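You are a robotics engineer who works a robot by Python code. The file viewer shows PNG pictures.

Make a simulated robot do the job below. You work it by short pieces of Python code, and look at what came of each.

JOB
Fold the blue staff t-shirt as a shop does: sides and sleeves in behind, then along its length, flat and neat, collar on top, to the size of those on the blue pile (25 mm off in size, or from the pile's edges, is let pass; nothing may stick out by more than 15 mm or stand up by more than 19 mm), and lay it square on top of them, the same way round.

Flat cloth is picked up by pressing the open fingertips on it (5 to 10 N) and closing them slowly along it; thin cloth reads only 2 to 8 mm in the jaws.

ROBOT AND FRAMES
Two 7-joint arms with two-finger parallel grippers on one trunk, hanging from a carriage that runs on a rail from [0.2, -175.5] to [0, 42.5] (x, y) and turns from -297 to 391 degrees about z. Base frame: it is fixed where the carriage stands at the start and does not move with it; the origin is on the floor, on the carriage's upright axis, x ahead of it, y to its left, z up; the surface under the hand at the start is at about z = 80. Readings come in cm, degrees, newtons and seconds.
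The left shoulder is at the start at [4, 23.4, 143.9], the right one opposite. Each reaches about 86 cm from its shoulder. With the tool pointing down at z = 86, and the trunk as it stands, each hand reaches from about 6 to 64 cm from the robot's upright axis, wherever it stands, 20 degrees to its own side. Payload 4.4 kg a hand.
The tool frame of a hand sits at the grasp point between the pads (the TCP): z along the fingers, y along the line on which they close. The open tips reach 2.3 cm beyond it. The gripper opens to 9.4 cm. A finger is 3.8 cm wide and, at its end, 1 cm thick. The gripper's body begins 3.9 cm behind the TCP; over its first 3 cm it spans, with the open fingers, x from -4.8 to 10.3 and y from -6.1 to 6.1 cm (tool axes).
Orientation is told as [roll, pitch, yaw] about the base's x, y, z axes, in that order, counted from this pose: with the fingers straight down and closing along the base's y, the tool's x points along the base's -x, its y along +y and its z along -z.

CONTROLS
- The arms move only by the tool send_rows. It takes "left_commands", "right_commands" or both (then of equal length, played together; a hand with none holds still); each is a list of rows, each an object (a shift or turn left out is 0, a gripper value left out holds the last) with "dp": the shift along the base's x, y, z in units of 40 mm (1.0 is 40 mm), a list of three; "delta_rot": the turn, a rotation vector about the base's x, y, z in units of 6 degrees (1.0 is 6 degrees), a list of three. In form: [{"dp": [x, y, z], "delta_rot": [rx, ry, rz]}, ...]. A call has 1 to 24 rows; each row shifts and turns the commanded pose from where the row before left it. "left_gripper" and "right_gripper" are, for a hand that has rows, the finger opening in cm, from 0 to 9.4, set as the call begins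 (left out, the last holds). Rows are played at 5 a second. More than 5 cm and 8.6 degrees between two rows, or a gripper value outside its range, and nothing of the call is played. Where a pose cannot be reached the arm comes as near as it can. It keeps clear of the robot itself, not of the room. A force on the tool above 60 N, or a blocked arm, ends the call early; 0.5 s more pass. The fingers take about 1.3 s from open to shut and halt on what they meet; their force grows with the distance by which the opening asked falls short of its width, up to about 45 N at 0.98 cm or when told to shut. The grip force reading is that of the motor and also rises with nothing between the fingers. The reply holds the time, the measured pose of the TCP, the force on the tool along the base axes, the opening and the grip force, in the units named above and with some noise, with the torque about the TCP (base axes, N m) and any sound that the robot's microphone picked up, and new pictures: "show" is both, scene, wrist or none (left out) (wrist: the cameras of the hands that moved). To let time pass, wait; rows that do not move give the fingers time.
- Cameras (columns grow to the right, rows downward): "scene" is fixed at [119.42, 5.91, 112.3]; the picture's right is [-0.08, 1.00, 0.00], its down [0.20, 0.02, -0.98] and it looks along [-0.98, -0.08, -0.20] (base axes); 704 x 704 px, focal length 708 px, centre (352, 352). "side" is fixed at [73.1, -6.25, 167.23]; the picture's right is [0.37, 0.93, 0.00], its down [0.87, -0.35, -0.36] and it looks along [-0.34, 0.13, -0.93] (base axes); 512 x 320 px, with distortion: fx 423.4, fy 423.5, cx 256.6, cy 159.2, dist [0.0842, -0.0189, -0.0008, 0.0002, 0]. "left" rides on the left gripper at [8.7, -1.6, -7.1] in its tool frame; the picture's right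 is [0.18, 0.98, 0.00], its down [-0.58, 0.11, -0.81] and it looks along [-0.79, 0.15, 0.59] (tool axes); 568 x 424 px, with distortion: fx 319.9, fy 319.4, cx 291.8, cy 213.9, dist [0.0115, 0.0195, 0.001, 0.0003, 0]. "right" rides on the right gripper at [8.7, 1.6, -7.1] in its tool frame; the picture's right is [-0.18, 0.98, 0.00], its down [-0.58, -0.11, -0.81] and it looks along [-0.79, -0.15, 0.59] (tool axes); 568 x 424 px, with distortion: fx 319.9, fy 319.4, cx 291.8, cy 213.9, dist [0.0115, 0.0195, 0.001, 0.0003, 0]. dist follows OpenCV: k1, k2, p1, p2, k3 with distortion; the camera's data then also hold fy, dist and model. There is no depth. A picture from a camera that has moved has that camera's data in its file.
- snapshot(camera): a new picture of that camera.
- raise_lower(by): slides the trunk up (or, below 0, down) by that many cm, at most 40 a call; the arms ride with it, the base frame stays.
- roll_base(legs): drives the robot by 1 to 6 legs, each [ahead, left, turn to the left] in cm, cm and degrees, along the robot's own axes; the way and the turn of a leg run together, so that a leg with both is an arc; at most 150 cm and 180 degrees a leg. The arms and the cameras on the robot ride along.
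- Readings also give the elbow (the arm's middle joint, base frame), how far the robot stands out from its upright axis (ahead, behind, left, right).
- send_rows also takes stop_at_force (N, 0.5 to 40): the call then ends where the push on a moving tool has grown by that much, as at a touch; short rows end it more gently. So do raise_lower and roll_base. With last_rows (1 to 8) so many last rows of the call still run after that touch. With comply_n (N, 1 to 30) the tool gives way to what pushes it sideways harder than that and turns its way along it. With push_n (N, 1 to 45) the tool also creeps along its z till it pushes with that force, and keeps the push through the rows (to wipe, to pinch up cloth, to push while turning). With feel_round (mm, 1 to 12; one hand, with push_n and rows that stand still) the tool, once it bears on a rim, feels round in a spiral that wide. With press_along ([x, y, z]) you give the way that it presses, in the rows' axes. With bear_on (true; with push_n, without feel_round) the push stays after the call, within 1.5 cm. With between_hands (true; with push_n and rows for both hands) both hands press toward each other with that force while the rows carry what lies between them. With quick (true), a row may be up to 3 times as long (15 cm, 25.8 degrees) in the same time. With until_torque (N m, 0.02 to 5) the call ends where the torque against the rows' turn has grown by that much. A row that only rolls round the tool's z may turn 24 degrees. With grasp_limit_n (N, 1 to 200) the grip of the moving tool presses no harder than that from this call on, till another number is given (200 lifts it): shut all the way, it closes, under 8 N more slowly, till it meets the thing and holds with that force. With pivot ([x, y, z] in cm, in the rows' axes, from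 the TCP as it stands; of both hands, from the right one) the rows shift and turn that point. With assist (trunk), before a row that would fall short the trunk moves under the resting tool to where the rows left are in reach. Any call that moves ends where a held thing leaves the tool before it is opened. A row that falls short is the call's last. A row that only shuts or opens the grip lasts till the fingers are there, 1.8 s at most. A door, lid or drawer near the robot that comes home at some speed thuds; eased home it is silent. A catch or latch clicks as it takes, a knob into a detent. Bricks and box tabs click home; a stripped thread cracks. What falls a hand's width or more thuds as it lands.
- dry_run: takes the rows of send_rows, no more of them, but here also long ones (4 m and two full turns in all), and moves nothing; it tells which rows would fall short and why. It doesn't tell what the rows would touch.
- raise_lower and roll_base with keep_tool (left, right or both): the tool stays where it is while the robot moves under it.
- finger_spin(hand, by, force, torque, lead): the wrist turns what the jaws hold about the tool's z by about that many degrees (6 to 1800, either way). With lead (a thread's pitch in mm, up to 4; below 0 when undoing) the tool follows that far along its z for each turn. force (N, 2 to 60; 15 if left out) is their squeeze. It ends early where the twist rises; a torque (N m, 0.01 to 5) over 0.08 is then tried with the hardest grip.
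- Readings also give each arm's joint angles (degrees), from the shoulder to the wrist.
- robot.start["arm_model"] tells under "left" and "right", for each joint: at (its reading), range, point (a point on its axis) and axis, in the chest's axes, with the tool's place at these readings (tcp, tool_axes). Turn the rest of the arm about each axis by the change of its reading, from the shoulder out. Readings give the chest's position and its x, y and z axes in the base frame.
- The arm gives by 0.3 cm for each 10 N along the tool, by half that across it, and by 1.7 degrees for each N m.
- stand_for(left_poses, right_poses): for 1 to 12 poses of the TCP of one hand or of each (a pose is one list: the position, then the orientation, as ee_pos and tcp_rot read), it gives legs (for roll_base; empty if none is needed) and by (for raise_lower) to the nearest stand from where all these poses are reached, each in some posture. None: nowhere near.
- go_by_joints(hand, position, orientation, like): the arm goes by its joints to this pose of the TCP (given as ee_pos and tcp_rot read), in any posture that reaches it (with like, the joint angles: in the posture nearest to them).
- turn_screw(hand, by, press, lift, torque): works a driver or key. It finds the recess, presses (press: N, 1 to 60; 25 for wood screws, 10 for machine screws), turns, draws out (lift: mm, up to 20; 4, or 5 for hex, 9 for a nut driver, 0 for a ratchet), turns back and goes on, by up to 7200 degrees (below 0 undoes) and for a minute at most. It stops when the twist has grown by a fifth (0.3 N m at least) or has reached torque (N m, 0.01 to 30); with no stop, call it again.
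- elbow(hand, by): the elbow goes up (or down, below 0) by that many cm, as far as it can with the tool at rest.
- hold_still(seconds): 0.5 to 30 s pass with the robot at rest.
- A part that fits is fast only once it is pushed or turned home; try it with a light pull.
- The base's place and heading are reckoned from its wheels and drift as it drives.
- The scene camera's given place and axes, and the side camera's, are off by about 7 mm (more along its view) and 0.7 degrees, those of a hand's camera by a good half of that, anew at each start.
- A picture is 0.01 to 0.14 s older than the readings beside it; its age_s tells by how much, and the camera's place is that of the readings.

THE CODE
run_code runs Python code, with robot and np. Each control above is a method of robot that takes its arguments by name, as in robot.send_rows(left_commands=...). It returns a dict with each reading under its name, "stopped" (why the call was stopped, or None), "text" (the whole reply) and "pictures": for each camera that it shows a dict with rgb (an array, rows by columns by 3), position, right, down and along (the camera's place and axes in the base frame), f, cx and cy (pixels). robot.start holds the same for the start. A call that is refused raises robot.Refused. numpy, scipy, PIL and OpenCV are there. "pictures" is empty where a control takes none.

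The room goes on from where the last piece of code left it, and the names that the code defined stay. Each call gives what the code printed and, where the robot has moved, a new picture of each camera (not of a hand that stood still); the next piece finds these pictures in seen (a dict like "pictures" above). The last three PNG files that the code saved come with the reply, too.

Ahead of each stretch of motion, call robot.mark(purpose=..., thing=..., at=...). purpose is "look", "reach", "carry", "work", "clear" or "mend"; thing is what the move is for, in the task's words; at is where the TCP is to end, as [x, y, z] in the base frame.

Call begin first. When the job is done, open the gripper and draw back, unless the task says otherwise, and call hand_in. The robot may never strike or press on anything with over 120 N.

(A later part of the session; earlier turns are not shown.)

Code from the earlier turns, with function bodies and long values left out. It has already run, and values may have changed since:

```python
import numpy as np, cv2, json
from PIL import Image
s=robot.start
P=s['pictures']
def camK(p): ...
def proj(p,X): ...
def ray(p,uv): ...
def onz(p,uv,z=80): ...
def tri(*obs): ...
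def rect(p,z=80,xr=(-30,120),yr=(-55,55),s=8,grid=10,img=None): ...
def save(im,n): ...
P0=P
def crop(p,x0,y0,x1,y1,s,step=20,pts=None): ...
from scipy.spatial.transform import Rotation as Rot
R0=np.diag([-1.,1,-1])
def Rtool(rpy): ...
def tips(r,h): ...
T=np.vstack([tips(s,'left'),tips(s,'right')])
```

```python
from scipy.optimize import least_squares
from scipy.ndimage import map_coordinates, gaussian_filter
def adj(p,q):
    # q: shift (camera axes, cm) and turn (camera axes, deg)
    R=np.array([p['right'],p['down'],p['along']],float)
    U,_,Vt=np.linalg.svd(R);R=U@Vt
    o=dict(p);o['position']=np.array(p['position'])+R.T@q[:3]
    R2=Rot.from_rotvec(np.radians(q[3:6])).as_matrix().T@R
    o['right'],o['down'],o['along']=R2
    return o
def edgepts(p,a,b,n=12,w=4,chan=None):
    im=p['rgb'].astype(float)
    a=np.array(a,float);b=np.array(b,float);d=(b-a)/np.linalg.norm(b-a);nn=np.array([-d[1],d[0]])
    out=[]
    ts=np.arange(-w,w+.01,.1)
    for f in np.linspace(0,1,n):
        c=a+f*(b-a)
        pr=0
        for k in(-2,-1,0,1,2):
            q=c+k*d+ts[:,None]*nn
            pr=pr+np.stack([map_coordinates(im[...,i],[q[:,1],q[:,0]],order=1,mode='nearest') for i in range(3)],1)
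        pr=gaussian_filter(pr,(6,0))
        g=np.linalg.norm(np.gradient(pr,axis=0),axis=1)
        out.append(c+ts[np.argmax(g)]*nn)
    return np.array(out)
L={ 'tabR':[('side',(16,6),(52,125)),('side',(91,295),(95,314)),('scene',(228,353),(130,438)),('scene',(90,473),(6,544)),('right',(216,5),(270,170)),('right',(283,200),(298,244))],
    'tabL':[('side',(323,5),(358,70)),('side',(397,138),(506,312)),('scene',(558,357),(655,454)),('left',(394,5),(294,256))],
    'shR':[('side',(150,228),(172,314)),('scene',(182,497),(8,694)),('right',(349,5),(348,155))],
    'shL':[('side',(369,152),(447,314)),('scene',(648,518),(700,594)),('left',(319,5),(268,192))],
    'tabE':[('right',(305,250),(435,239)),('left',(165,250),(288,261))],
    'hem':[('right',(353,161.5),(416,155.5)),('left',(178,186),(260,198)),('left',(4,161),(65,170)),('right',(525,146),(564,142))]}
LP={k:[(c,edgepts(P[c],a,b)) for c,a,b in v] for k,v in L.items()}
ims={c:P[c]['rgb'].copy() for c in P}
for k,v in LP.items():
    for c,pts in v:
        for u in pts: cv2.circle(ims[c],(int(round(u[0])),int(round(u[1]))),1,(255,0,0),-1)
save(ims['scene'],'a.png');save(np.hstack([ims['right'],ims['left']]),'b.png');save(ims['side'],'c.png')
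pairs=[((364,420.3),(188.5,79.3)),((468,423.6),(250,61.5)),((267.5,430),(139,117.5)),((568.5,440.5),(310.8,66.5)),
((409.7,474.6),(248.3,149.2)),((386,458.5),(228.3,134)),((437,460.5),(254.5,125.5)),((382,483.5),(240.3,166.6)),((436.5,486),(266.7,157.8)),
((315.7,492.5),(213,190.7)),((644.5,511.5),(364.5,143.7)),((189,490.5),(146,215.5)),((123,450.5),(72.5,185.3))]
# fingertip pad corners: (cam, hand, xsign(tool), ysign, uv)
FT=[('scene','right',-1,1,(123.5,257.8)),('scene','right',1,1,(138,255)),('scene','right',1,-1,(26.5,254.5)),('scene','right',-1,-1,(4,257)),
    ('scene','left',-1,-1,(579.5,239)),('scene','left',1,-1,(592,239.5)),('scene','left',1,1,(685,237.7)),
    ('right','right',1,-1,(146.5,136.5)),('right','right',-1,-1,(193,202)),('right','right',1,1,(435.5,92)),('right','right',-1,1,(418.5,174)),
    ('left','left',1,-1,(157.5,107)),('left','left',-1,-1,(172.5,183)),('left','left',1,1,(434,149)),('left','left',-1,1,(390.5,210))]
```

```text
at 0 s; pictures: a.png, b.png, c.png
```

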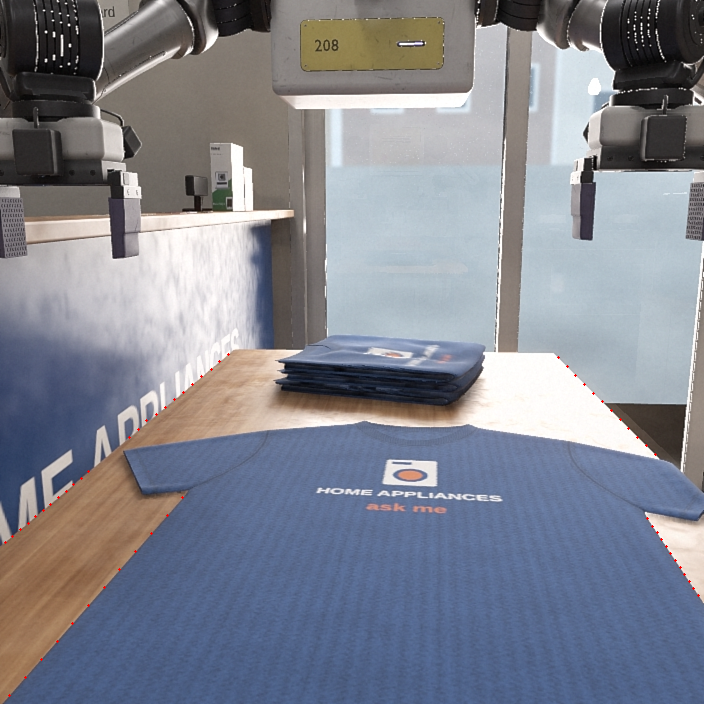

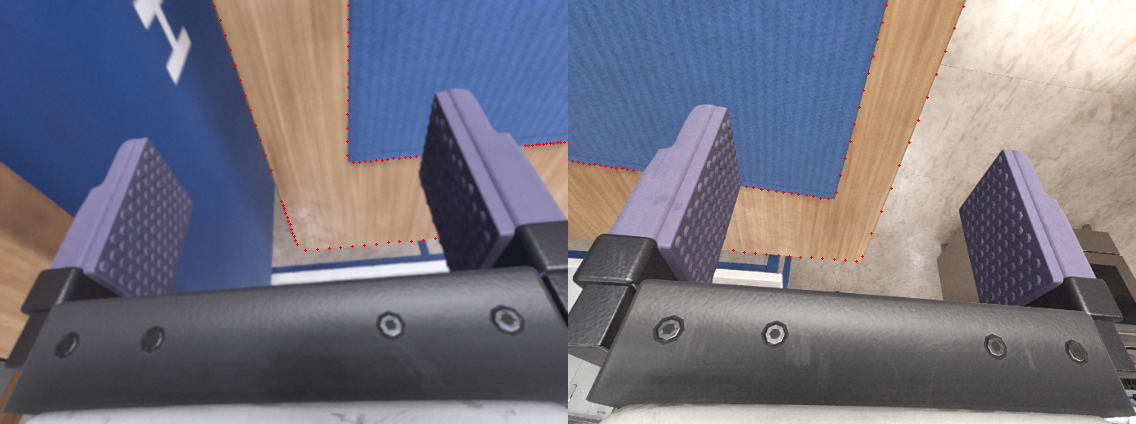

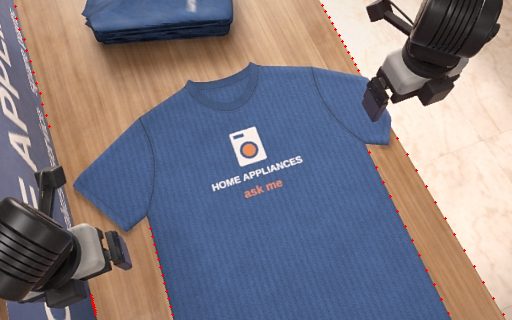

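```python
CN=['scene','side','left','right']
def unpack(v):
    return {c:v[6*i:6*i+6] for i,c in enumerate(CN)}, v[24:]
def res(v,ret=False):
    Q,e=unpack(v)
    zt,ds,yR,yL,xE,ta,sR,sL,sa,hx,ha,fw,fg,fl=e
    C={c:adj(P0[c],Q[c]) for c in CN}
    r=[]
    for c in CN:
        k=1 if c in('scene','side') else .6
        r+=list(Q[c][:3]/(np.array([.45,.45,.8])*k))+list(Q[c][3:]/(.45*k))
    r+=[(zt-80)/.5,(ds-.4)/.3,ta/.002,(fw-1.8)/.2,fg/.2,(fl-2.3)/.1,(sa+ha)/.01]
    def line(name,z,fn):
        out=[]
        for c,pts in LP[name]:
            X=onz(C[c],pts,z); dist=np.linalg.norm(X-C[c]['position'],axis=1)
            out+=list(fn(X)/(dist/C[c]['f']*2.0))
        return out
    r+=line('tabR',zt,lambda X:X[:,1]-yR-ta*(X[:,0]-50))
    r+=line('tabL',zt,lambda X:X[:,1]-yL-ta*(X[:,0]-50))
    r+=line('tabE',zt,lambda X:(X[:,0]-xE+ta*X[:,1])*.5)
    r+=line('shR',zt+ds,lambda X:(X[:,1]-sR-sa*(X[:,0]-65))*.5)
    r+=line('shL',zt+ds,lambda X:(X[:,1]-sL-sa*(X[:,0]-65))*.5)
    r+=line('hem',zt+ds,lambda X:(X[:,0]-hx-ha*(X[:,1]-4))*.5)
    pr=[]
    for a,b in pairs:
        X=onz(C['side'],[b],zt+ds); pr+=list((proj(C['scene'],X)[0]-a)/1.2)
    fr=[]
    for c,h,xs,ys,uv in FT:
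        p=np.array(s[h+'_ee_pos'])+Rtool(s[h+'_tcp_rot'])@np.array([xs*fw,ys*(4.7+fg),fl])
        fr+=list((proj(C[c],p)[0]-uv)/(1.5 if c=='scene' else 3))
    if ret: return np.round(pr,1),np.round(fr,1)
    return np.array(r+pr+fr)
v0=np.r_[np.zeros(24),80,.4,-33.5,38.5,113,0,-20,30,-.04,88,.04,1.8,0,2.3]
sol=least_squares(res,v0,loss='soft_l1')
Q,e=unpack(sol.x)
np.set_printoptions(precision=2,suppress=True,linewidth=150)
print(Q);print(dict(zip('zt,ds,yR,yL,xE,ta,sR,sL,sa,hx,ha,fw,fg,fl'.split(','),np.round(e,3))));print(res(sol.x,True))
def cal(pics): return {c:adj(p,Q[c]) for c,p in pics.items()}
C0=cal(P0)
zs=e[0]+e[1]
print(onz(C0['side'],[b for a,b in pairs],zs))
print('hem corners',onz(C0['right'],[(348,162)],zs),onz(C0['left'],[(266.5,198.5)],zs))
print('cuff low',onz(C0['side'],[(126.5,231.5),(388,144.3)],zs+.5))
for z in(107,108,109,110,111): print(z,onz(C0['right'],[(5,165),(70,213)],z)[:,:2].ravel(),onz(C0['scene'],[(30,221.5),(108,218),(30,243),(108,235)],z)[:,:2].ravel())
```

```text
{'scene': array([-0.71,  0.35, -0.28, -0.38,  0.38,  0.17]), 'side': array([ 0.08,  0.1 , -0.62,  0.1 ,  0.47, -0.02]), 'left': array([-0.09, -0.39, -0.95,  0.02, -0.08, -0.06]), 'right': array([-0.02,  0.03, -0.27,  0.03, -0.08, -0.05])}
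{'zt': np.float64(79.856), 'ds': np.float64(0.405), 'yR': np.float64(-33.346), 'yL': np.float64(38.653), 'xE': np.float64(113.068), 'ta': np.float64(0.001), 'sR': np.float64(-19.81), 'sL': np.float64(29.998), 'sa': np.float64(-0.045), 'hx': np.float64(87.389), 'ha': np.float64(0.047), 'fw': np.float64(1.973), 'fg': np.float64(0.524), 'fl': np.float64(2.283)}
(array([ 0.8, -0.4,  0.2, -0.2,  0.9, -0.8, -0.2, -0.4, -0.1,  0.3,  0.8,  0.8, -0.1,  0.6,  0.4,  0.9, -0.2,  0.6,  0. ,  0.4, -0.9, -0.8, -1.1,
       -1.3,  0.2,  0.1]), array([ -2.2,  -0. ,  -0.6,  -0.2,   0.8,  -0.1,   0.1,   0.2,   3.2,   0.8, -11.8,  -0.8,   0.1,   0.5,   0.1,   0.3,  -0.5,  -0.2,   0.1,   0.1,
         0.3,  -0.1,   0.1,   0.1,  -0.5,  -0.2,   0.2,   0.1,   0.2,  -0.4]))
[[ 17.17  -0.33  80.26]
 [ 17.92  15.1   80.26]
 [ 22.63 -14.04  80.26]
 [ 24.67  28.19  80.26]
 [ 39.15   6.25  80.26]
 [ 34.     3.42  80.26]
 [ 34.22   9.73  80.26]
 [ 42.36   3.09  80.26]
 [ 42.59   9.29  80.26]
 [ 45.33  -4.35  80.26]
 [ 47.6   30.94  80.26]
 [ 45.21 -19.12  80.26]
 [ 33.07 -31.53  80.26]]
hem corners [[ 85.99 -20.69  80.26]] [[88.28 29.03 80.26]]
cuff low [[ 47.09 -23.63  80.76]
 [ 49.8   35.46  80.76]]
107 [ 56.59 -37.02  60.2  -36.9 ] [-111.08 -118.98 -178.7  -120.77   24.13  -46.53   -3.13  -46.88]
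108 [ 55.83 -35.62  59.09 -35.51] [ -64.99  -94.19 -119.11  -95.62   43.23  -36.19   21.41  -36.48]
109 [ 55.07 -34.23  57.98 -34.13] [-18.9  -69.39 -59.52 -70.46  62.33 -25.86  45.96 -26.07]
110 [ 54.32 -32.84  56.87 -32.75] [ 27.2  -44.59   0.07 -45.31  81.43 -15.53  70.5  -15.67]
111 [ 53.56 -31.44  55.76 -31.37] [ 73.29 -19.8   59.66 -20.16 100.54  -5.2   95.04  -5.27]
at 0 s; pictures: none, as the robot has not moved
```

```python
save(crop(P['scene'],265,325,495,415,6,step=10),'a.png')
save(crop(P['side'],70,0,245,55,8,step=10),'b.png')
```

```text
at 0 s; pictures: a.png, b.png
```

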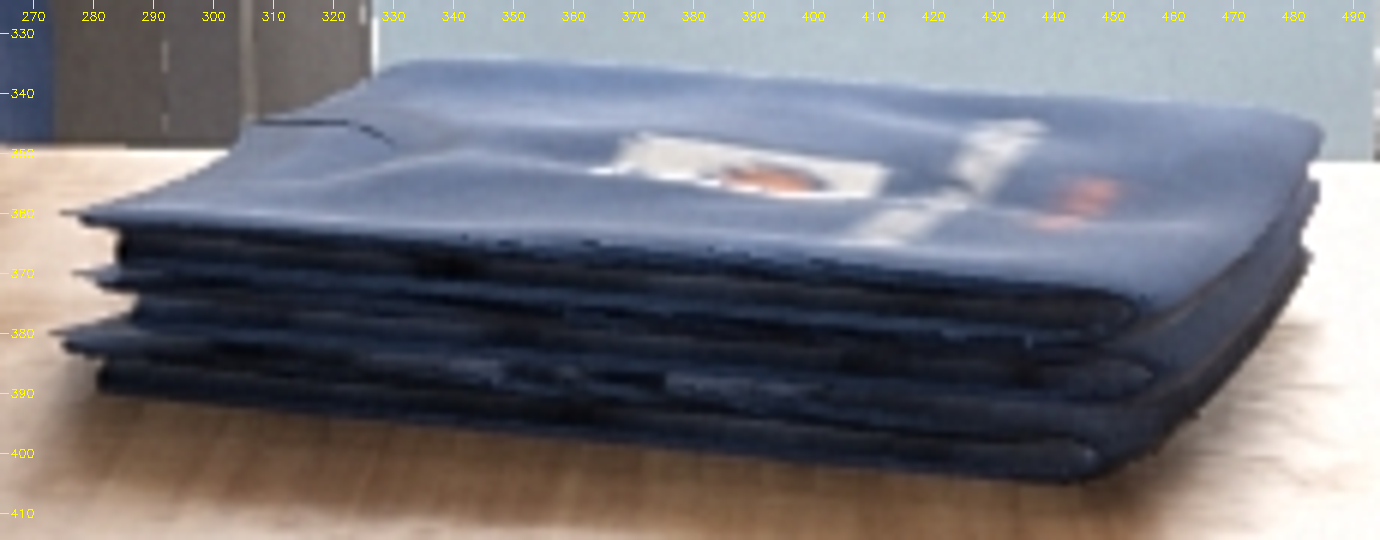

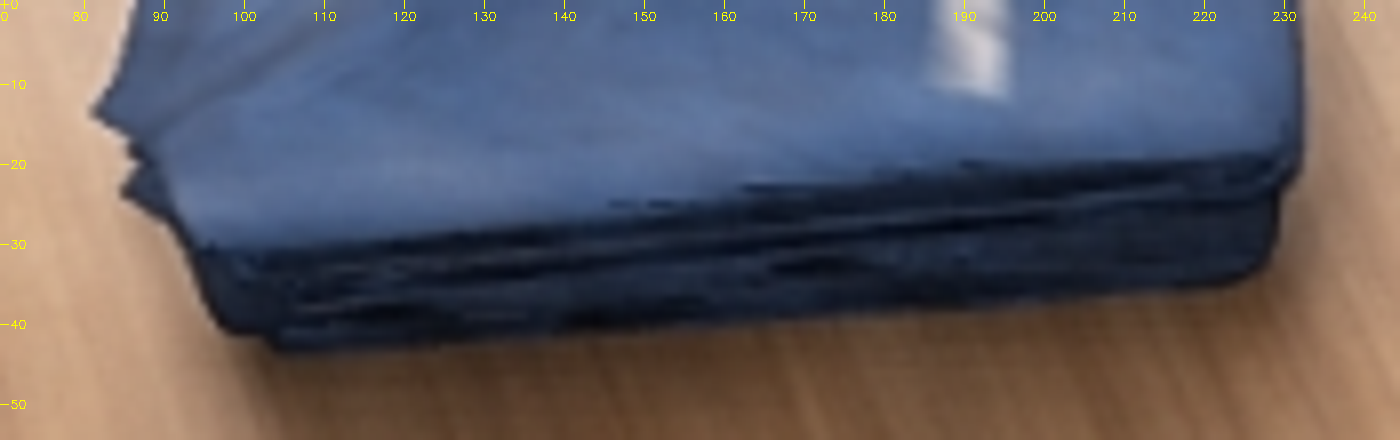

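```python
for nm,a,b in [('top collar tip',(274.5,360),(80.5,13.5)),('top shoulder corner',(279,362),(93.5,30.5)),('top fold corner',(455,376),(231,19.5)),
 ('bottom collar tip',(272.5,380),(84.5,23.3)),('bottom near corner',(281,389.5),(103.5,43.3)),('bottom fold corner',(445,405),(224,35)),('text end',(411,365),(190,11.5))]:
    print(nm,*tri((C0['scene'],a),(C0['side'],b)))
for z in (85,85.5,86): print(z,onz(C0['scene'],[(331,335),(484,345),(392,354.5),(433,345)],z))
save(np.hstack([rect(C0['scene'],z=85.5,xr=(-35,15),yr=(-30,25),s=12,grid=5),rect(C0['side'],z=85.5,xr=(-35,15),yr=(-30,25),s=12,grid=5)]),'a.png')
```

```text
top collar tip [ -6.58 -18.44  84.09] [array([-0.3,  0. ]), array([ 0.2, -0.1])]
top shoulder corner [  0.14 -16.57  85.21] [array([-1.3,  0.1]), array([ 0.9, -0.5])]
top fold corner [ 8.69 13.8  85.29] [array([ 1. , -0.2]), array([-0.6,  0.3])]
bottom collar tip [ -7.13 -18.93  80.14] [array([ 0.1, -0. ]), array([-0.1,  0. ])]
bottom near corner [  0.26 -16.12  80.29] [array([-0.3,  0. ]), array([ 0.2, -0.1])]
bottom fold corner [ 8.45 12.05 80.32] [array([-0.8,  0.1]), array([ 0.5, -0.2])]
text end [ 3.19  6.15 85.63] [array([-3. ,  0.5]), array([ 1.9, -0.9])]
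85 [[-27.96 -10.06  85.  ]
 [-18.91  21.23  85.  ]
 [ -8.6    3.26  85.  ]
 [-18.26  11.19  85.  ]]
85.5 [[-25.22  -9.78  85.5 ]
 [-16.34  20.94  85.5 ]
 [ -6.23   3.3   85.5 ]
 [-15.7   11.08  85.5 ]]
86 [[-22.48  -9.5   86.  ]
 [-13.77  20.64  86.  ]
 [ -3.85   3.33  86.  ]
 [-13.14  10.97  86.  ]]
at 0 s; pictures: a.png
```

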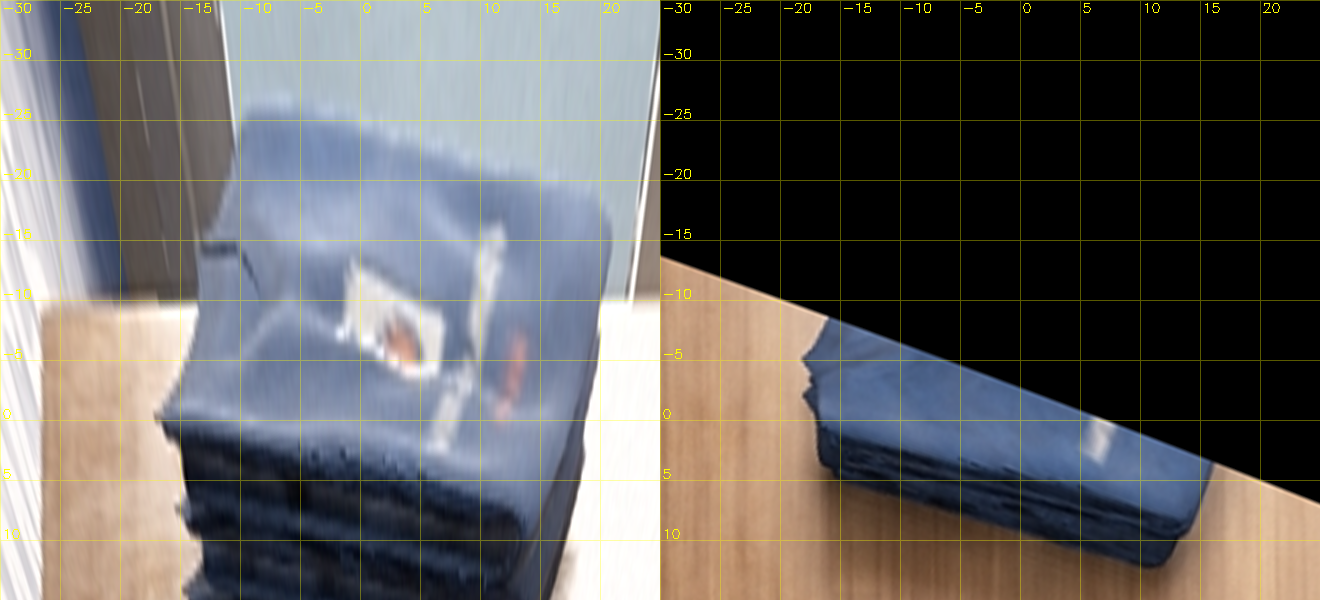

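```python
save(np.hstack([crop(P['scene'],112,435,202,510,8),crop(P['scene'],624,450,704,525,8)]),'a.png')
save(np.hstack([crop(P['left'],200,150,290,215,8),crop(P['right'],335,120,425,185,8)]),'b.png')
save(crop(P['scene'],0,0,704,200,2,step=50),'c.png')
```

```text
at 0 s; pictures: a.png, b.png, c.png
```

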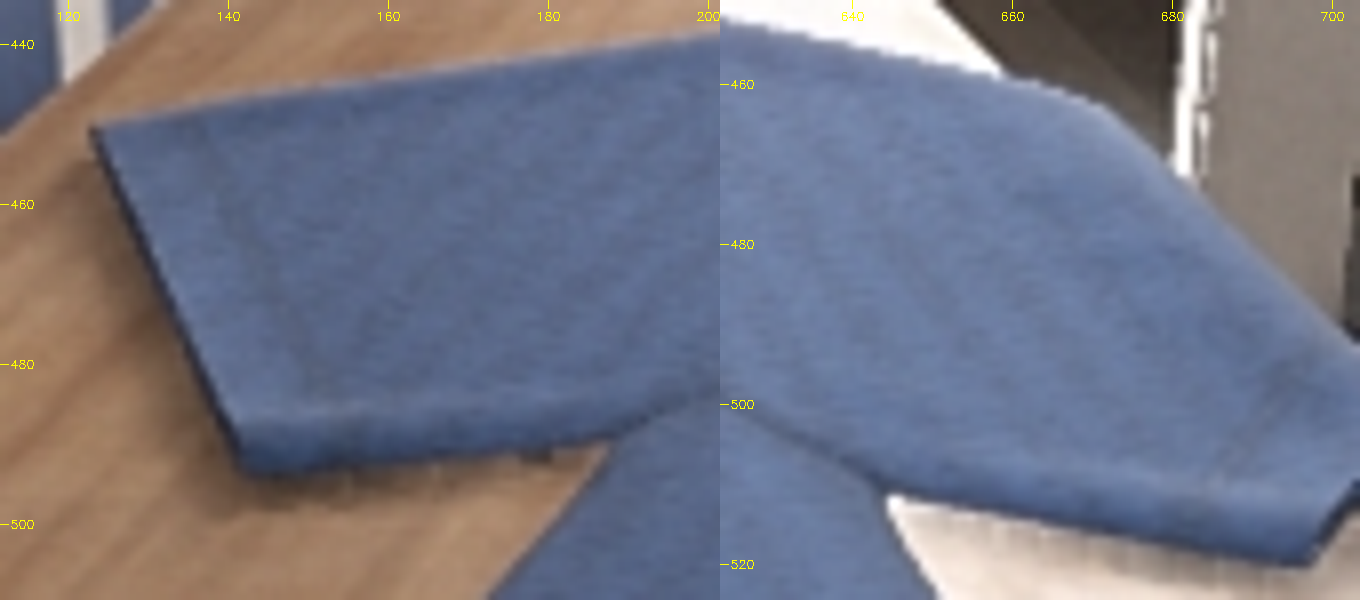

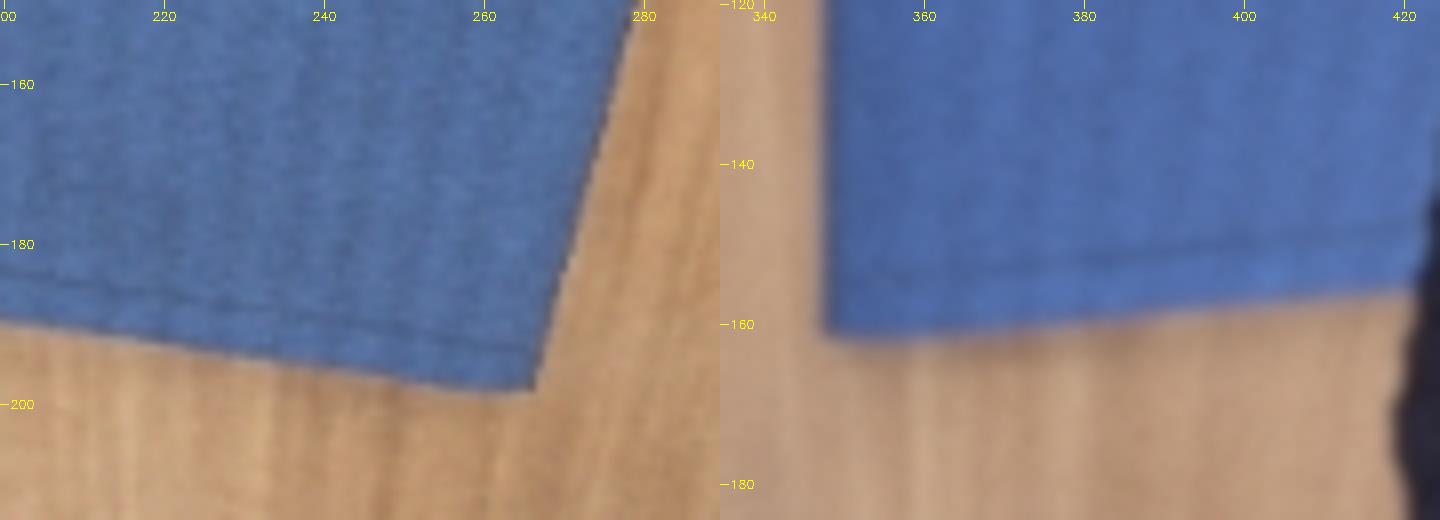

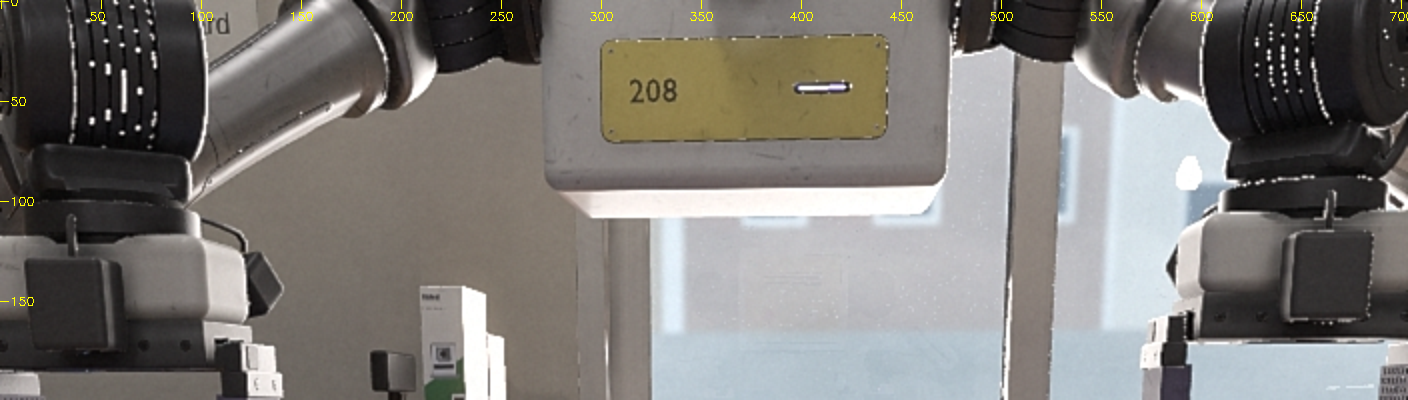

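```python
AM=s['arm_model']
def rv(ax,deg): 
    ax=np.array(ax,float); return Rot.from_rotvec(ax/np.linalg.norm(ax)*np.radians(deg)).as_matrix()
def Rz(d): return rv([0,0,1],d)
def fk(h,q):
    m=AM[h];R=np.eye(3);t=np.zeros(3);pts=[]
    for i in range(7):
        p=np.array(m['point'][i]); pts.append(R@p+t)
        Ri=rv(m['axis'][i],q[i]-m['at'][i])
        t=R@(p-Ri@p)+t; R=R@Ri
    return R@np.array(m['tcp'])+t,R@np.array(m['tool_axes']).T,np.array(pts)
def tochest(st,p,R):
    yc,hd,zc=st; H=Rz(hd)
    return H.T@(np.array(p,float)-[0,yc,zc]),H.T@R
def ik(h,st,p,R,q0=None,w=.01,qn=None):
    m=AM[h];pc,Rc=tochest(st,p,R);lo,hi=np.array(m['range']).T
    q0=np.array(m['at'] if q0 is None else q0); qn=q0 if qn is None else qn
    def f(q):
        a,b,_=fk(h,q); return np.r_[a-pc,np.degrees(Rot.from_matrix(b@Rc.T).as_rotvec())*.3,w*(q-qn)*[1,1,1,.2,.3,.3,.1]]
    r=least_squares(f,np.clip(q0,lo+2.1,hi-2.1),bounds=(lo+2,hi-2))
    pts=fk(h,r.x)[2]@Rz(st[1]).T+[0,st[0],st[2]]
    return r.x,np.linalg.norm(r.fun[:6]),pts
O=np.array([17.55,7.4]);sv=np.array([.9989,-.046]);su=np.array([.046,.9989])
gS=O+5.6*sv+13.5*su; gH=O+65.5*sv+13.5*su
print(gS,gH)
print(robot.stand_for(left_poses=[[*gS,82.3,0,0,-2.6]],right_poses=[[*gH,82.3,0,0,-2.6]]))
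Rg=Rtool([0,0,-2.6])
for st in [(-3,70,119),(0,65,119),(3,65,121),(0,60,116),(5,60,120),(-5,75,119)]:
    print(st)
    for h,g in(('left',gS),('right',gH)):
        q,er,pts=ik(h,st,[*g,82.2],Rg); print('  ',h,np.round(q),round(er,2),'elbow',pts[3])
```

```text
[23.76 20.63] [83.6  17.87]
{'stopped': None, 'text': 'legs: [[-0.01, 7.59, 0.0], [0.0, 0.0, 60.0]]\nby: -40.0', 'legs': [[-0.01, 7.59, 0.0], [0.0, 0.0, 60.0]], 'by': -40.0, 'pictures': {}}
(-3, 70, 119)
   left [  37.   -5.  -76.   99.   37. -110.   14.] 0.01 elbow [-6.91 27.94 89.73]
   right [ 48.  58. -45.  37.  72. -78.  45.] 0.01 elbow [ 58.19  -1.15 106.18]
(0, 65, 119)
   left [  35.   -3.  -76.  103.   36. -111.   21.] 0.01 elbow [-5.64 31.44 89.03]
   right [ 51.  54. -45.  36.  68. -79.  43.] 0.01 elbow [ 57.62  -0.57 105.71]
(3, 65, 121)
   left [  32.   -5.  -79.  102.   33. -110.   22.] 0.01 elbow [-5.6  32.2  89.82]
   right [ 46.  57. -46.  39.  72. -76.  43.] 0.01 elbow [ 57.71  -0.07 107.14]
(0, 60, 116)
   left [  40.    0.  -76.  109.   43. -113.   29.] 0.01 elbow [-3.55 35.15 87.78]
   right [ 59.  47. -45.  33.  62. -83.  42.] 0.0 elbow [ 56.91  -0.24 103.75]
(5, 60, 120)
   left [  32.   -3.  -79.  106.   34. -112.   28.] 0.01 elbow [-3.85 35.27 88.75]
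   right [ 51.  52. -46.  37.  67. -79.  41.] 0.01 elbow [ 56.97   0.5  106.01]
(-5, 75, 119)
   left [  37.   -8.  -76.   95.   36. -109.    8.] 0.01 elbow [-7.65 24.82 90.32]
   right [ 44.  64. -46.  39.  77. -76.  46.] 0.01 elbow [ 58.85  -1.66 106.98]
at 0 s; pictures: scene, side
```

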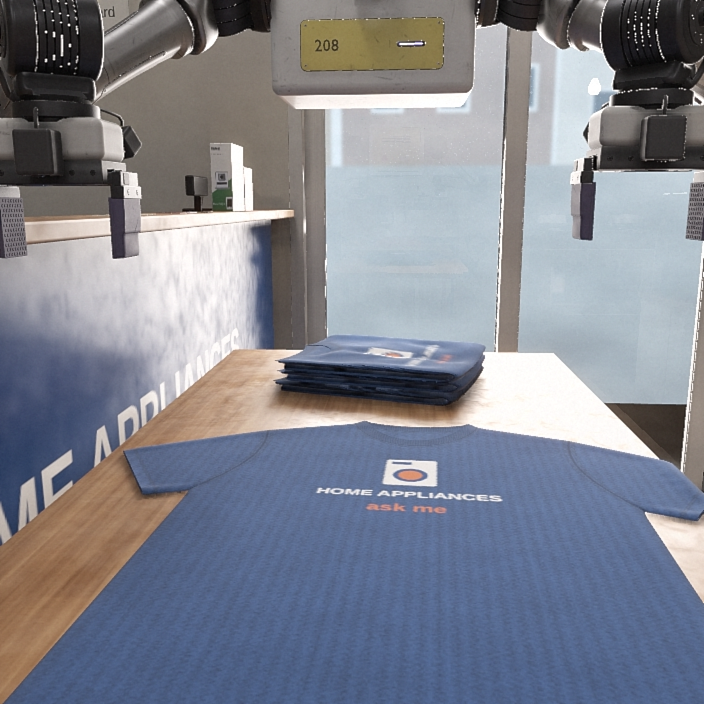

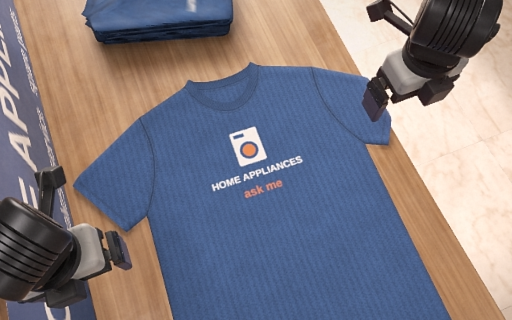

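```python
from scipy.spatial.transform import Slerp
from scipy.interpolate import PchipInterpolator
cur=dict(s)
def upd(r):
    global cur
    cur.update({k:v for k,v in r.items() if k not in('pictures','text')}); return r
def pose(h): return np.array(cur[h+'_ee_pos'],float),Rtool(cur[h+'_tcp_rot'])
def stand(): return (cur['robot x, y, heading'][1],cur['robot x, y, heading'][2],cur['chest position'][2])
def sample(wps,ts,n,ease=True):
    ts=np.array(ts,float);ts=ts/ts[-1]
    u=np.linspace(0,1,n+1)
    if ease: u=.55*u+.45*(1-np.cos(np.pi*u))/2
    Pp=PchipInterpolator(ts,np.array([w[0] for w in wps],float))(u)
    Rr=Slerp(ts,Rot.from_matrix([w[1] for w in wps]))(np.clip(u,0,1)).as_matrix()
    return Pp,Rr
def torows(Pp,Rr):
    return [dict(dp=[float(x) for x in (Pp[i+1]-Pp[i])/4],delta_rot=[float(x) for x in np.degrees(Rot.from_matrix(Rr[i+1]@Rr[i].T).as_rotvec())/6]) for i in range(len(Pp)-1)]
def plan(W,step=3.5,rstep=7,ease=True,start=None):
    # W: {hand:[(p,R),...]} same count of waypoints for both
    W={h:[(start[h] if start else pose(h))]+[(np.array(p,float),R) for p,R in w] for h,w in W.items()}
    k=len(next(iter(W.values())))
    seg=[max(max(np.linalg.norm(w[i+1][0]-w[i][0])/step,np.degrees(Rot.from_matrix(w[i+1][1]@w[i][1].T).magnitude())/rstep,1e-3) for w in W.values()) for i in range(k-1)]
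    ts=np.r_[0,np.cumsum(seg)]; n=max(1,int(np.ceil(ts[-1])))
    while True:
        S={h:sample(w,ts,n,ease) for h,w in W.items()}
        rows={h:torows(*S[h]) for h in W}
        if all(np.linalg.norm(r['dp'])*4<4.9 and np.linalg.norm(r['delta_rot'])*6<8.4 for v in rows.values() for r in v): return rows,S
        n+=1
def brief(r):
    print('stopped:',r.get('stopped'),'t',cur['time'],'stand',cur['robot x, y, heading'],cur['chest position'][2])
    for h in('left','right'):
        print(' ',h,cur[h+'_ee_pos'],cur[h+'_tcp_rot'],'F',cur[h+'_force'],'open',cur[h+'_opening'],cur[h+'_grasp_force'],'elb',cur[h+'_elbow'],'q',cur[h+'_joint angles'])
    extra=[l for l in r['text'].split('\n') if not l.startswith(('left_','right_','time','trunk travel','robot x','stands out','chest '))]
    if extra: print('  '+'\n  '.join(extra))
def play(rows,grip=None,**kw):
    n=len(next(iter(rows.values()))); r=None
    for i in range(0,n,24):
        a={h+'_commands':v[i:i+24] for h,v in rows.items()}
        if grip: a.update({h+'_gripper':g for h,g in grip.items()})
        r=upd(robot.send_rows(**a,**kw))
        if r['stopped']: break
    return r
def remap(p,R,stT,stC=None):
    # pose seen from stand stT -> same pose relative to the robot at the present stand
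    stC=stC or stand(); pc,Rc=tochest(stT,p,R); H=Rz(stC[1])
    return H@pc+[0,stC[0],stC[2]],H@Rc
def dry(seq):
    # seq: list of (stand,{hand:(p,R)}) ; one long row each
    rows={}
    for h in seq[0][1]:
        ps=[pose(h)]+[remap(*d[h],st) for st,d in seq]
        rows[h+'_commands']=torows(np.array([p for p,R in ps]),np.array([R for p,R in ps]))
    r=robot.dry_run(**rows); print(r['text']); return r
st1=(0,67,120)
r=dry([(st1,{'left':([*gS,90],Rg),'right':([*gH,90],Rg)}),(st1,{'left':([*gS,81.5],Rg),'right':([*gH,81.5],Rg)})])
print(r.keys())
```

```text
every row is in reach
dict_keys(['stopped', 'text', 'every row is in reach', 'pictures'])
at 0 s; pictures: scene, side
```

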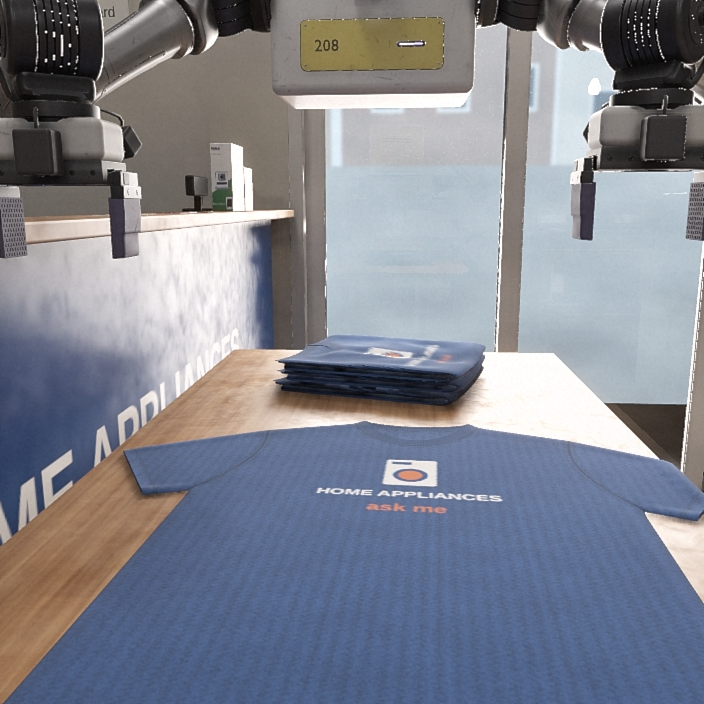

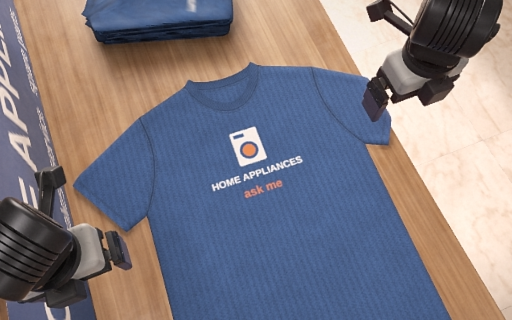

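```python
def carry_pose(p,R,stA,stB):
    pc,Rc=tochest(stA,p,R);H=Rz(stB[1]);return H@pc+[0,stB[0],stB[2]],H@Rc
def Rt(yaw,tiltdir=None,tilt=0):
    # tool down with this yaw, then fingers tilted toward the horizontal direction tiltdir by tilt degrees
    R=Rtool([0,0,yaw])
    if tilt: 
        d=np.r_[tiltdir,0.]; R=rv(np.cross([0,0,-1.],d),tilt)@R
    return R
D=np.linalg.norm(gS-gH);print(D)
st1b=(0,67,150); st2=(40,10,150)
up={'left':([*gS,135],Rg),'right':([*gH,135],Rg)}
print({h:carry_pose(*up[h],st1b,st2)[0] for h in up})
yH=-21.3
seq=[(st1,{'left':([*gS,82],Rg),'right':([*gH,82],Rg)}),(st1b,up)]
for x,z,t in[(66,135,25),(55,124,25),(40,110,30),(25,95,38),(13,83.5,45)]:
    R=Rt(-90,[1,0],t); seq.append((st2,{'left':([x,yH+D,z],R),'right':([x,yH,z],R)}))
r=dry(seq)
```

```text
59.897520388177156
{'left': array([ 30.24,  31.3 , 135.  ]), 'right': array([ 60.52, -20.38, 135.  ])}
every row is in reach
at 0 s; pictures: scene, side
```

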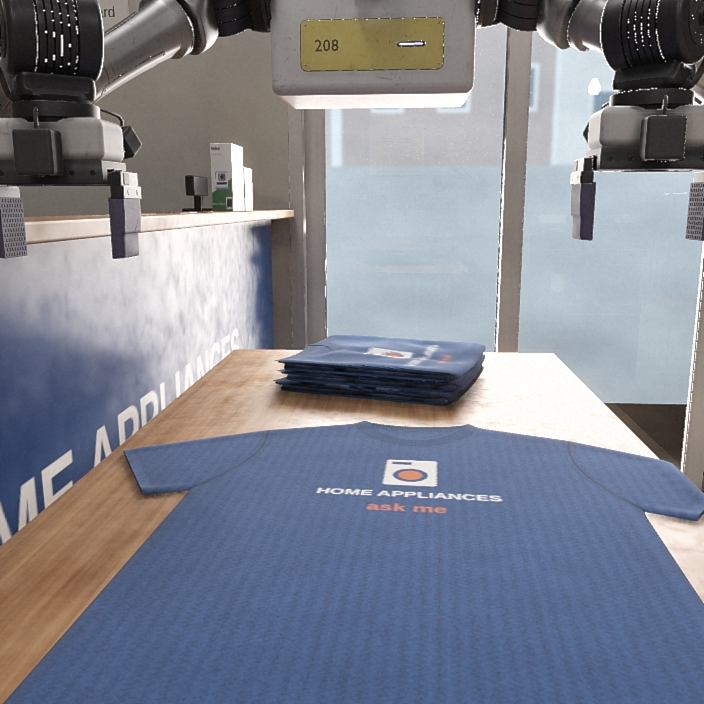

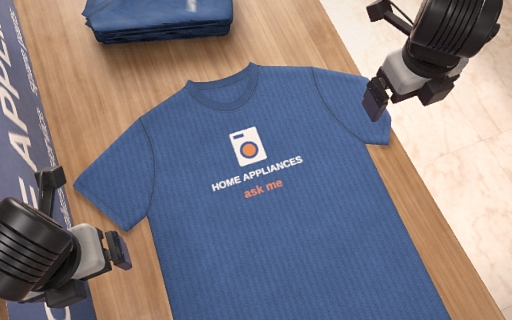

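```python
robot.mark(purpose='reach',thing='blue staff t-shirt',at=[float(gH[0]),float(gH[1]),82.5])
r=upd(robot.roll_base(legs=[[0,0,67]])); brief(r)
rows,S=plan({'left':[([*gS,111],Rg)],'right':[([*gH,111],Rg)]},step=4)
r=play(rows,grip={'left':7,'right':7}); brief(r)
```

```text
stopped: None t 3.2 stand [-0.03, 0.17, 68.2] 143.93
  left [-6.43, 57.16, 111.16] [0.0, -0.1, 68.4] F [0.0, -0.1, 0.0] open 9.4 0.0 elb [-34.7, 41.0, 124.4] q [43.6, 43.3, -51.1, 100.4, 59.0, -98.0, 43.5]
  right [44.0, 44.75, 109.89] [-0.1, 0.0, 68.4] F [0.4, 0.1, 0.1] open 9.4 0.2 elb [49.6, 12.6, 123.7] q [48.6, 32.5, -50.7, 83.0, 54.3, -97.5, 36.0]
stopped: None t 6.4 stand [-0.03, 0.18, 68.2] 143.96
  left [23.78, 20.63, 110.94] [-0.1, 0.3, -2.5] F [0.2, 0.5, -0.4] open 7.0 0.0 elb [-3.0, 38.9, 123.7] q [56.9, -4.8, -91.6, 104.4, 58.4, -99.2, 36.3]
  right [83.55, 17.8, 110.95] [0.0, -0.1, -2.7] F [-0.5, 0.0, 0.4] open 7.0 0.2 elb [58.3, -2.7, 130.6] q [40.4, 60.3, -28.2, 47.7, 63.0, -86.3, 46.8]
  left joints allow a turn about the tool's z of: [220.0, -150.0]
  right joints allow a turn about the tool's z of: [130.0, -220.0]
at 6 s; pictures: scene, right, left, side
```

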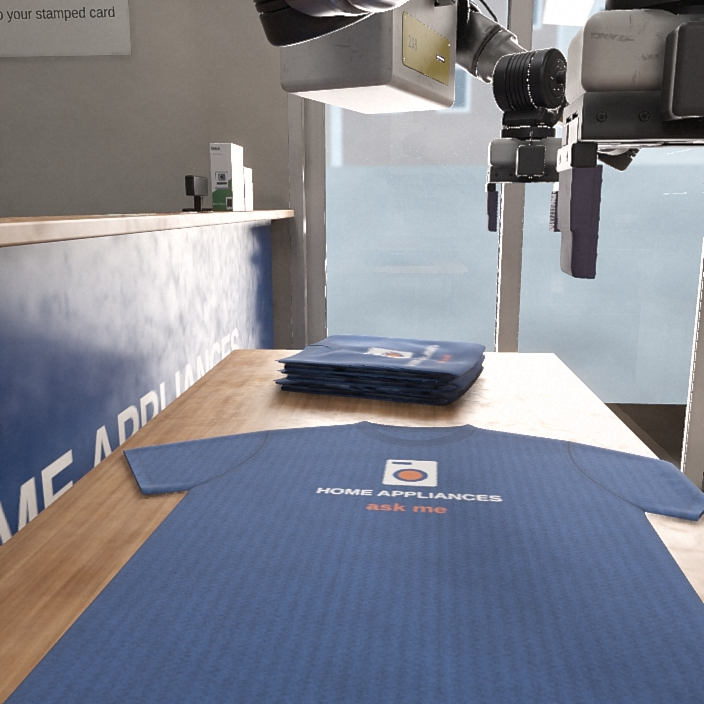

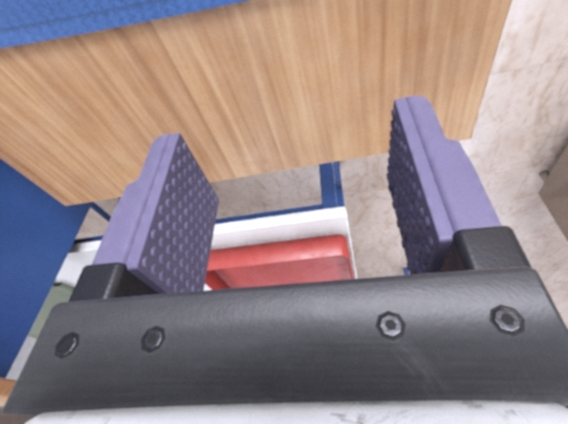

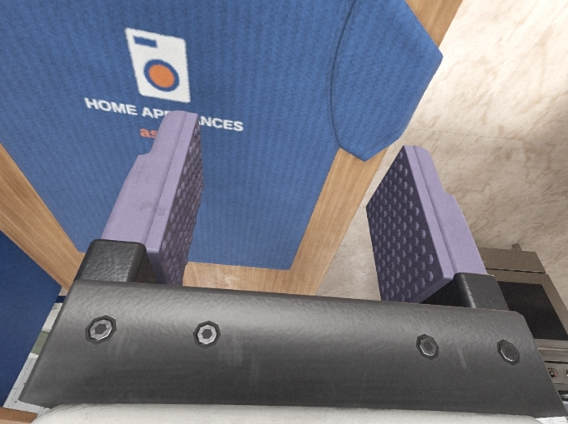

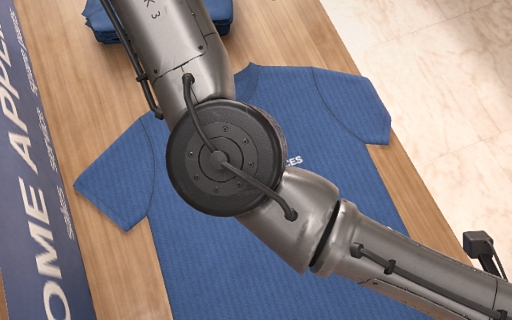

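```python
P1=dict(seen);C1=cal(P1)
print('logo',onz(C1['left'],[(160.5,76.5)],80.4),'hem corner L',onz(C1['left'],[(290,269)],80.3))
print('table L edge',onz(C1['left'],edgepts(P1['left'],(461,3),(447,38),4),79.86)[:,:2],onz(C1['left'],edgepts(P1['left'],(368,178),(318,286),4),79.86)[:,:2])
print('right: table L edge',onz(C1['right'],edgepts(P1['right'],(510,5),(473,132),4),79.86)[:,:2],'end',onz(C1['right'],edgepts(P1['right'],(225,180),(380,154),4),79.86)[:,:2],'corner',onz(C1['right'],[(65,205),(472,138)],79.86))
print('hem',onz(C1['right'],edgepts(P1['right'],(20,45),(220,6),4),80.3)[:,:2])
T=np.vstack([tips(cur,'left'),tips(cur,'right')])
save(crop(P1['scene'],470,130,704,300,5,pts=proj(C1['scene'],T)),'a.png')
save(np.hstack([rect(C1['left'],z=80.3,xr=(15,115),yr=(-35,45)),rect(C1['right'],z=80.3,xr=(15,115),yr=(-35,45))]),'b.png')
```

```text
logo [[38.37  5.94 80.4 ]] hem corner L [[88.44 29.25 80.3 ]]
table L edge [[25.78 38.75]
 [26.84 38.77]
 [27.96 38.77]
 [29.16 38.83]] [[53.3  38.73]
 [63.98 38.92]
 [78.43 39.09]
 [98.65 38.74]]
right: table L edge [[ 94.36  38.92]
 [ 98.78  38.89]
 [104.34  38.88]
 [111.47  38.86]] end [[112.69  -1.25]
 [112.7    8.19]
 [112.78  17.08]
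 [112.68  25.42]] corner [[112.53 -34.11  79.86]
 [112.7   39.02  79.86]]
hem [[ 85.81 -14.78]
 [ 86.23  -6.47]
 [ 86.59   1.55]
 [ 86.96   9.15]]
at 6 s; pictures: a.png, b.png
```

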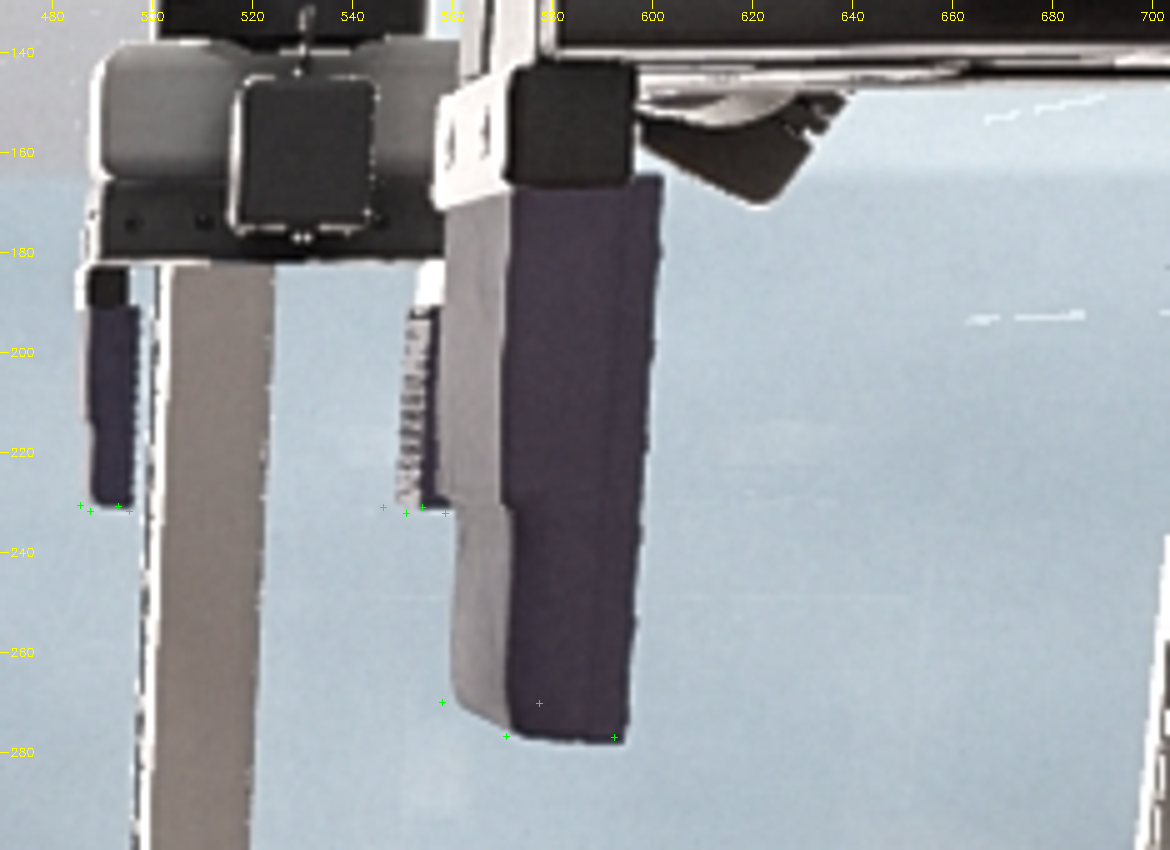

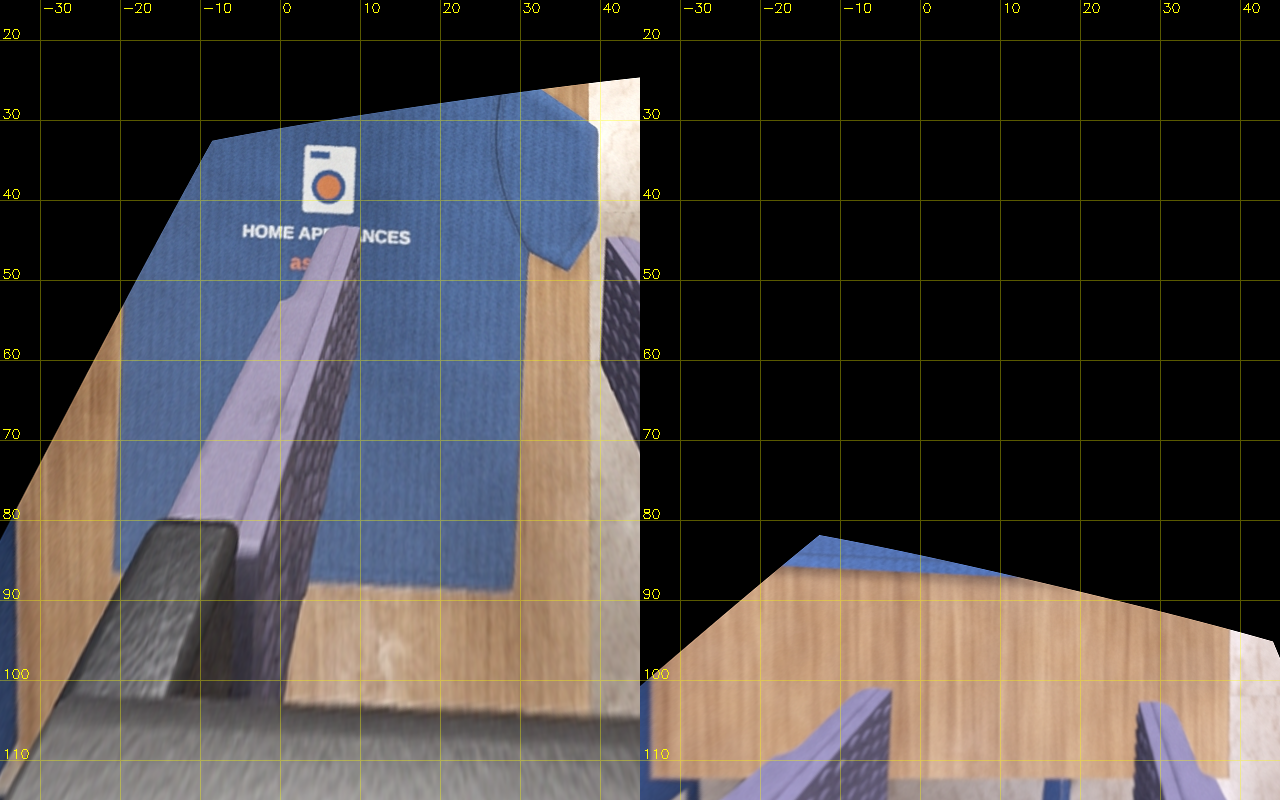

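```python
r=upd(robot.raise_lower(by=-25)); brief(r)
rows,S=plan({'left':[([gS[0]-.3,gS[1]-.1,83.0],Rg)],'right':[([*gH,83.0],Rg)]},step=1.5)
r=play(rows); brief(r)
```

```text
stopped: None t 10.1 stand [-0.03, 0.17, 68.2] 118.94
  left [23.85, 20.61, 86.06] [-0.2, 0.2, -2.5] F [-0.3, -0.3, 2.1] open 7.0 0.1 elb [-3.0, 38.9, 98.8] q [57.1, -4.9, -91.6, 104.5, 58.6, -99.1, 36.5]
  right [83.65, 17.81, 86.11] [0.0, -0.2, -2.7] F [0.4, 0.6, 0.2] open 7.0 0.0 elb [58.5, -2.8, 105.9] q [41.1, 60.9, -30.1, 47.7, 64.2, -85.9, 47.1]
stopped: None t 11.6 stand [-0.03, 0.17, 68.2] 118.93
  left [23.41, 20.5, 82.93] [0.4, -0.2, -2.5] F [0.3, 0.0, 0.5] open 7.0 0.0 elb [-3.9, 38.4, 97.5] q [55.1, -3.9, -94.4, 103.0, 55.2, -96.1, 35.5]
  right [83.59, 17.91, 82.91] [0.0, -0.1, -2.7] F [0.3, 0.1, -0.8] open 7.0 0.0 elb [57.9, -1.6, 104.7] q [40.9, 58.1, -30.5, 43.0, 63.1, -82.5, 44.9]
  left joints allow a turn about the tool's z of: [220.0, -150.0]
  right joints allow a turn about the tool's z of: [130.0, -210.0]
at 12 s; pictures: scene, right, left, side
```

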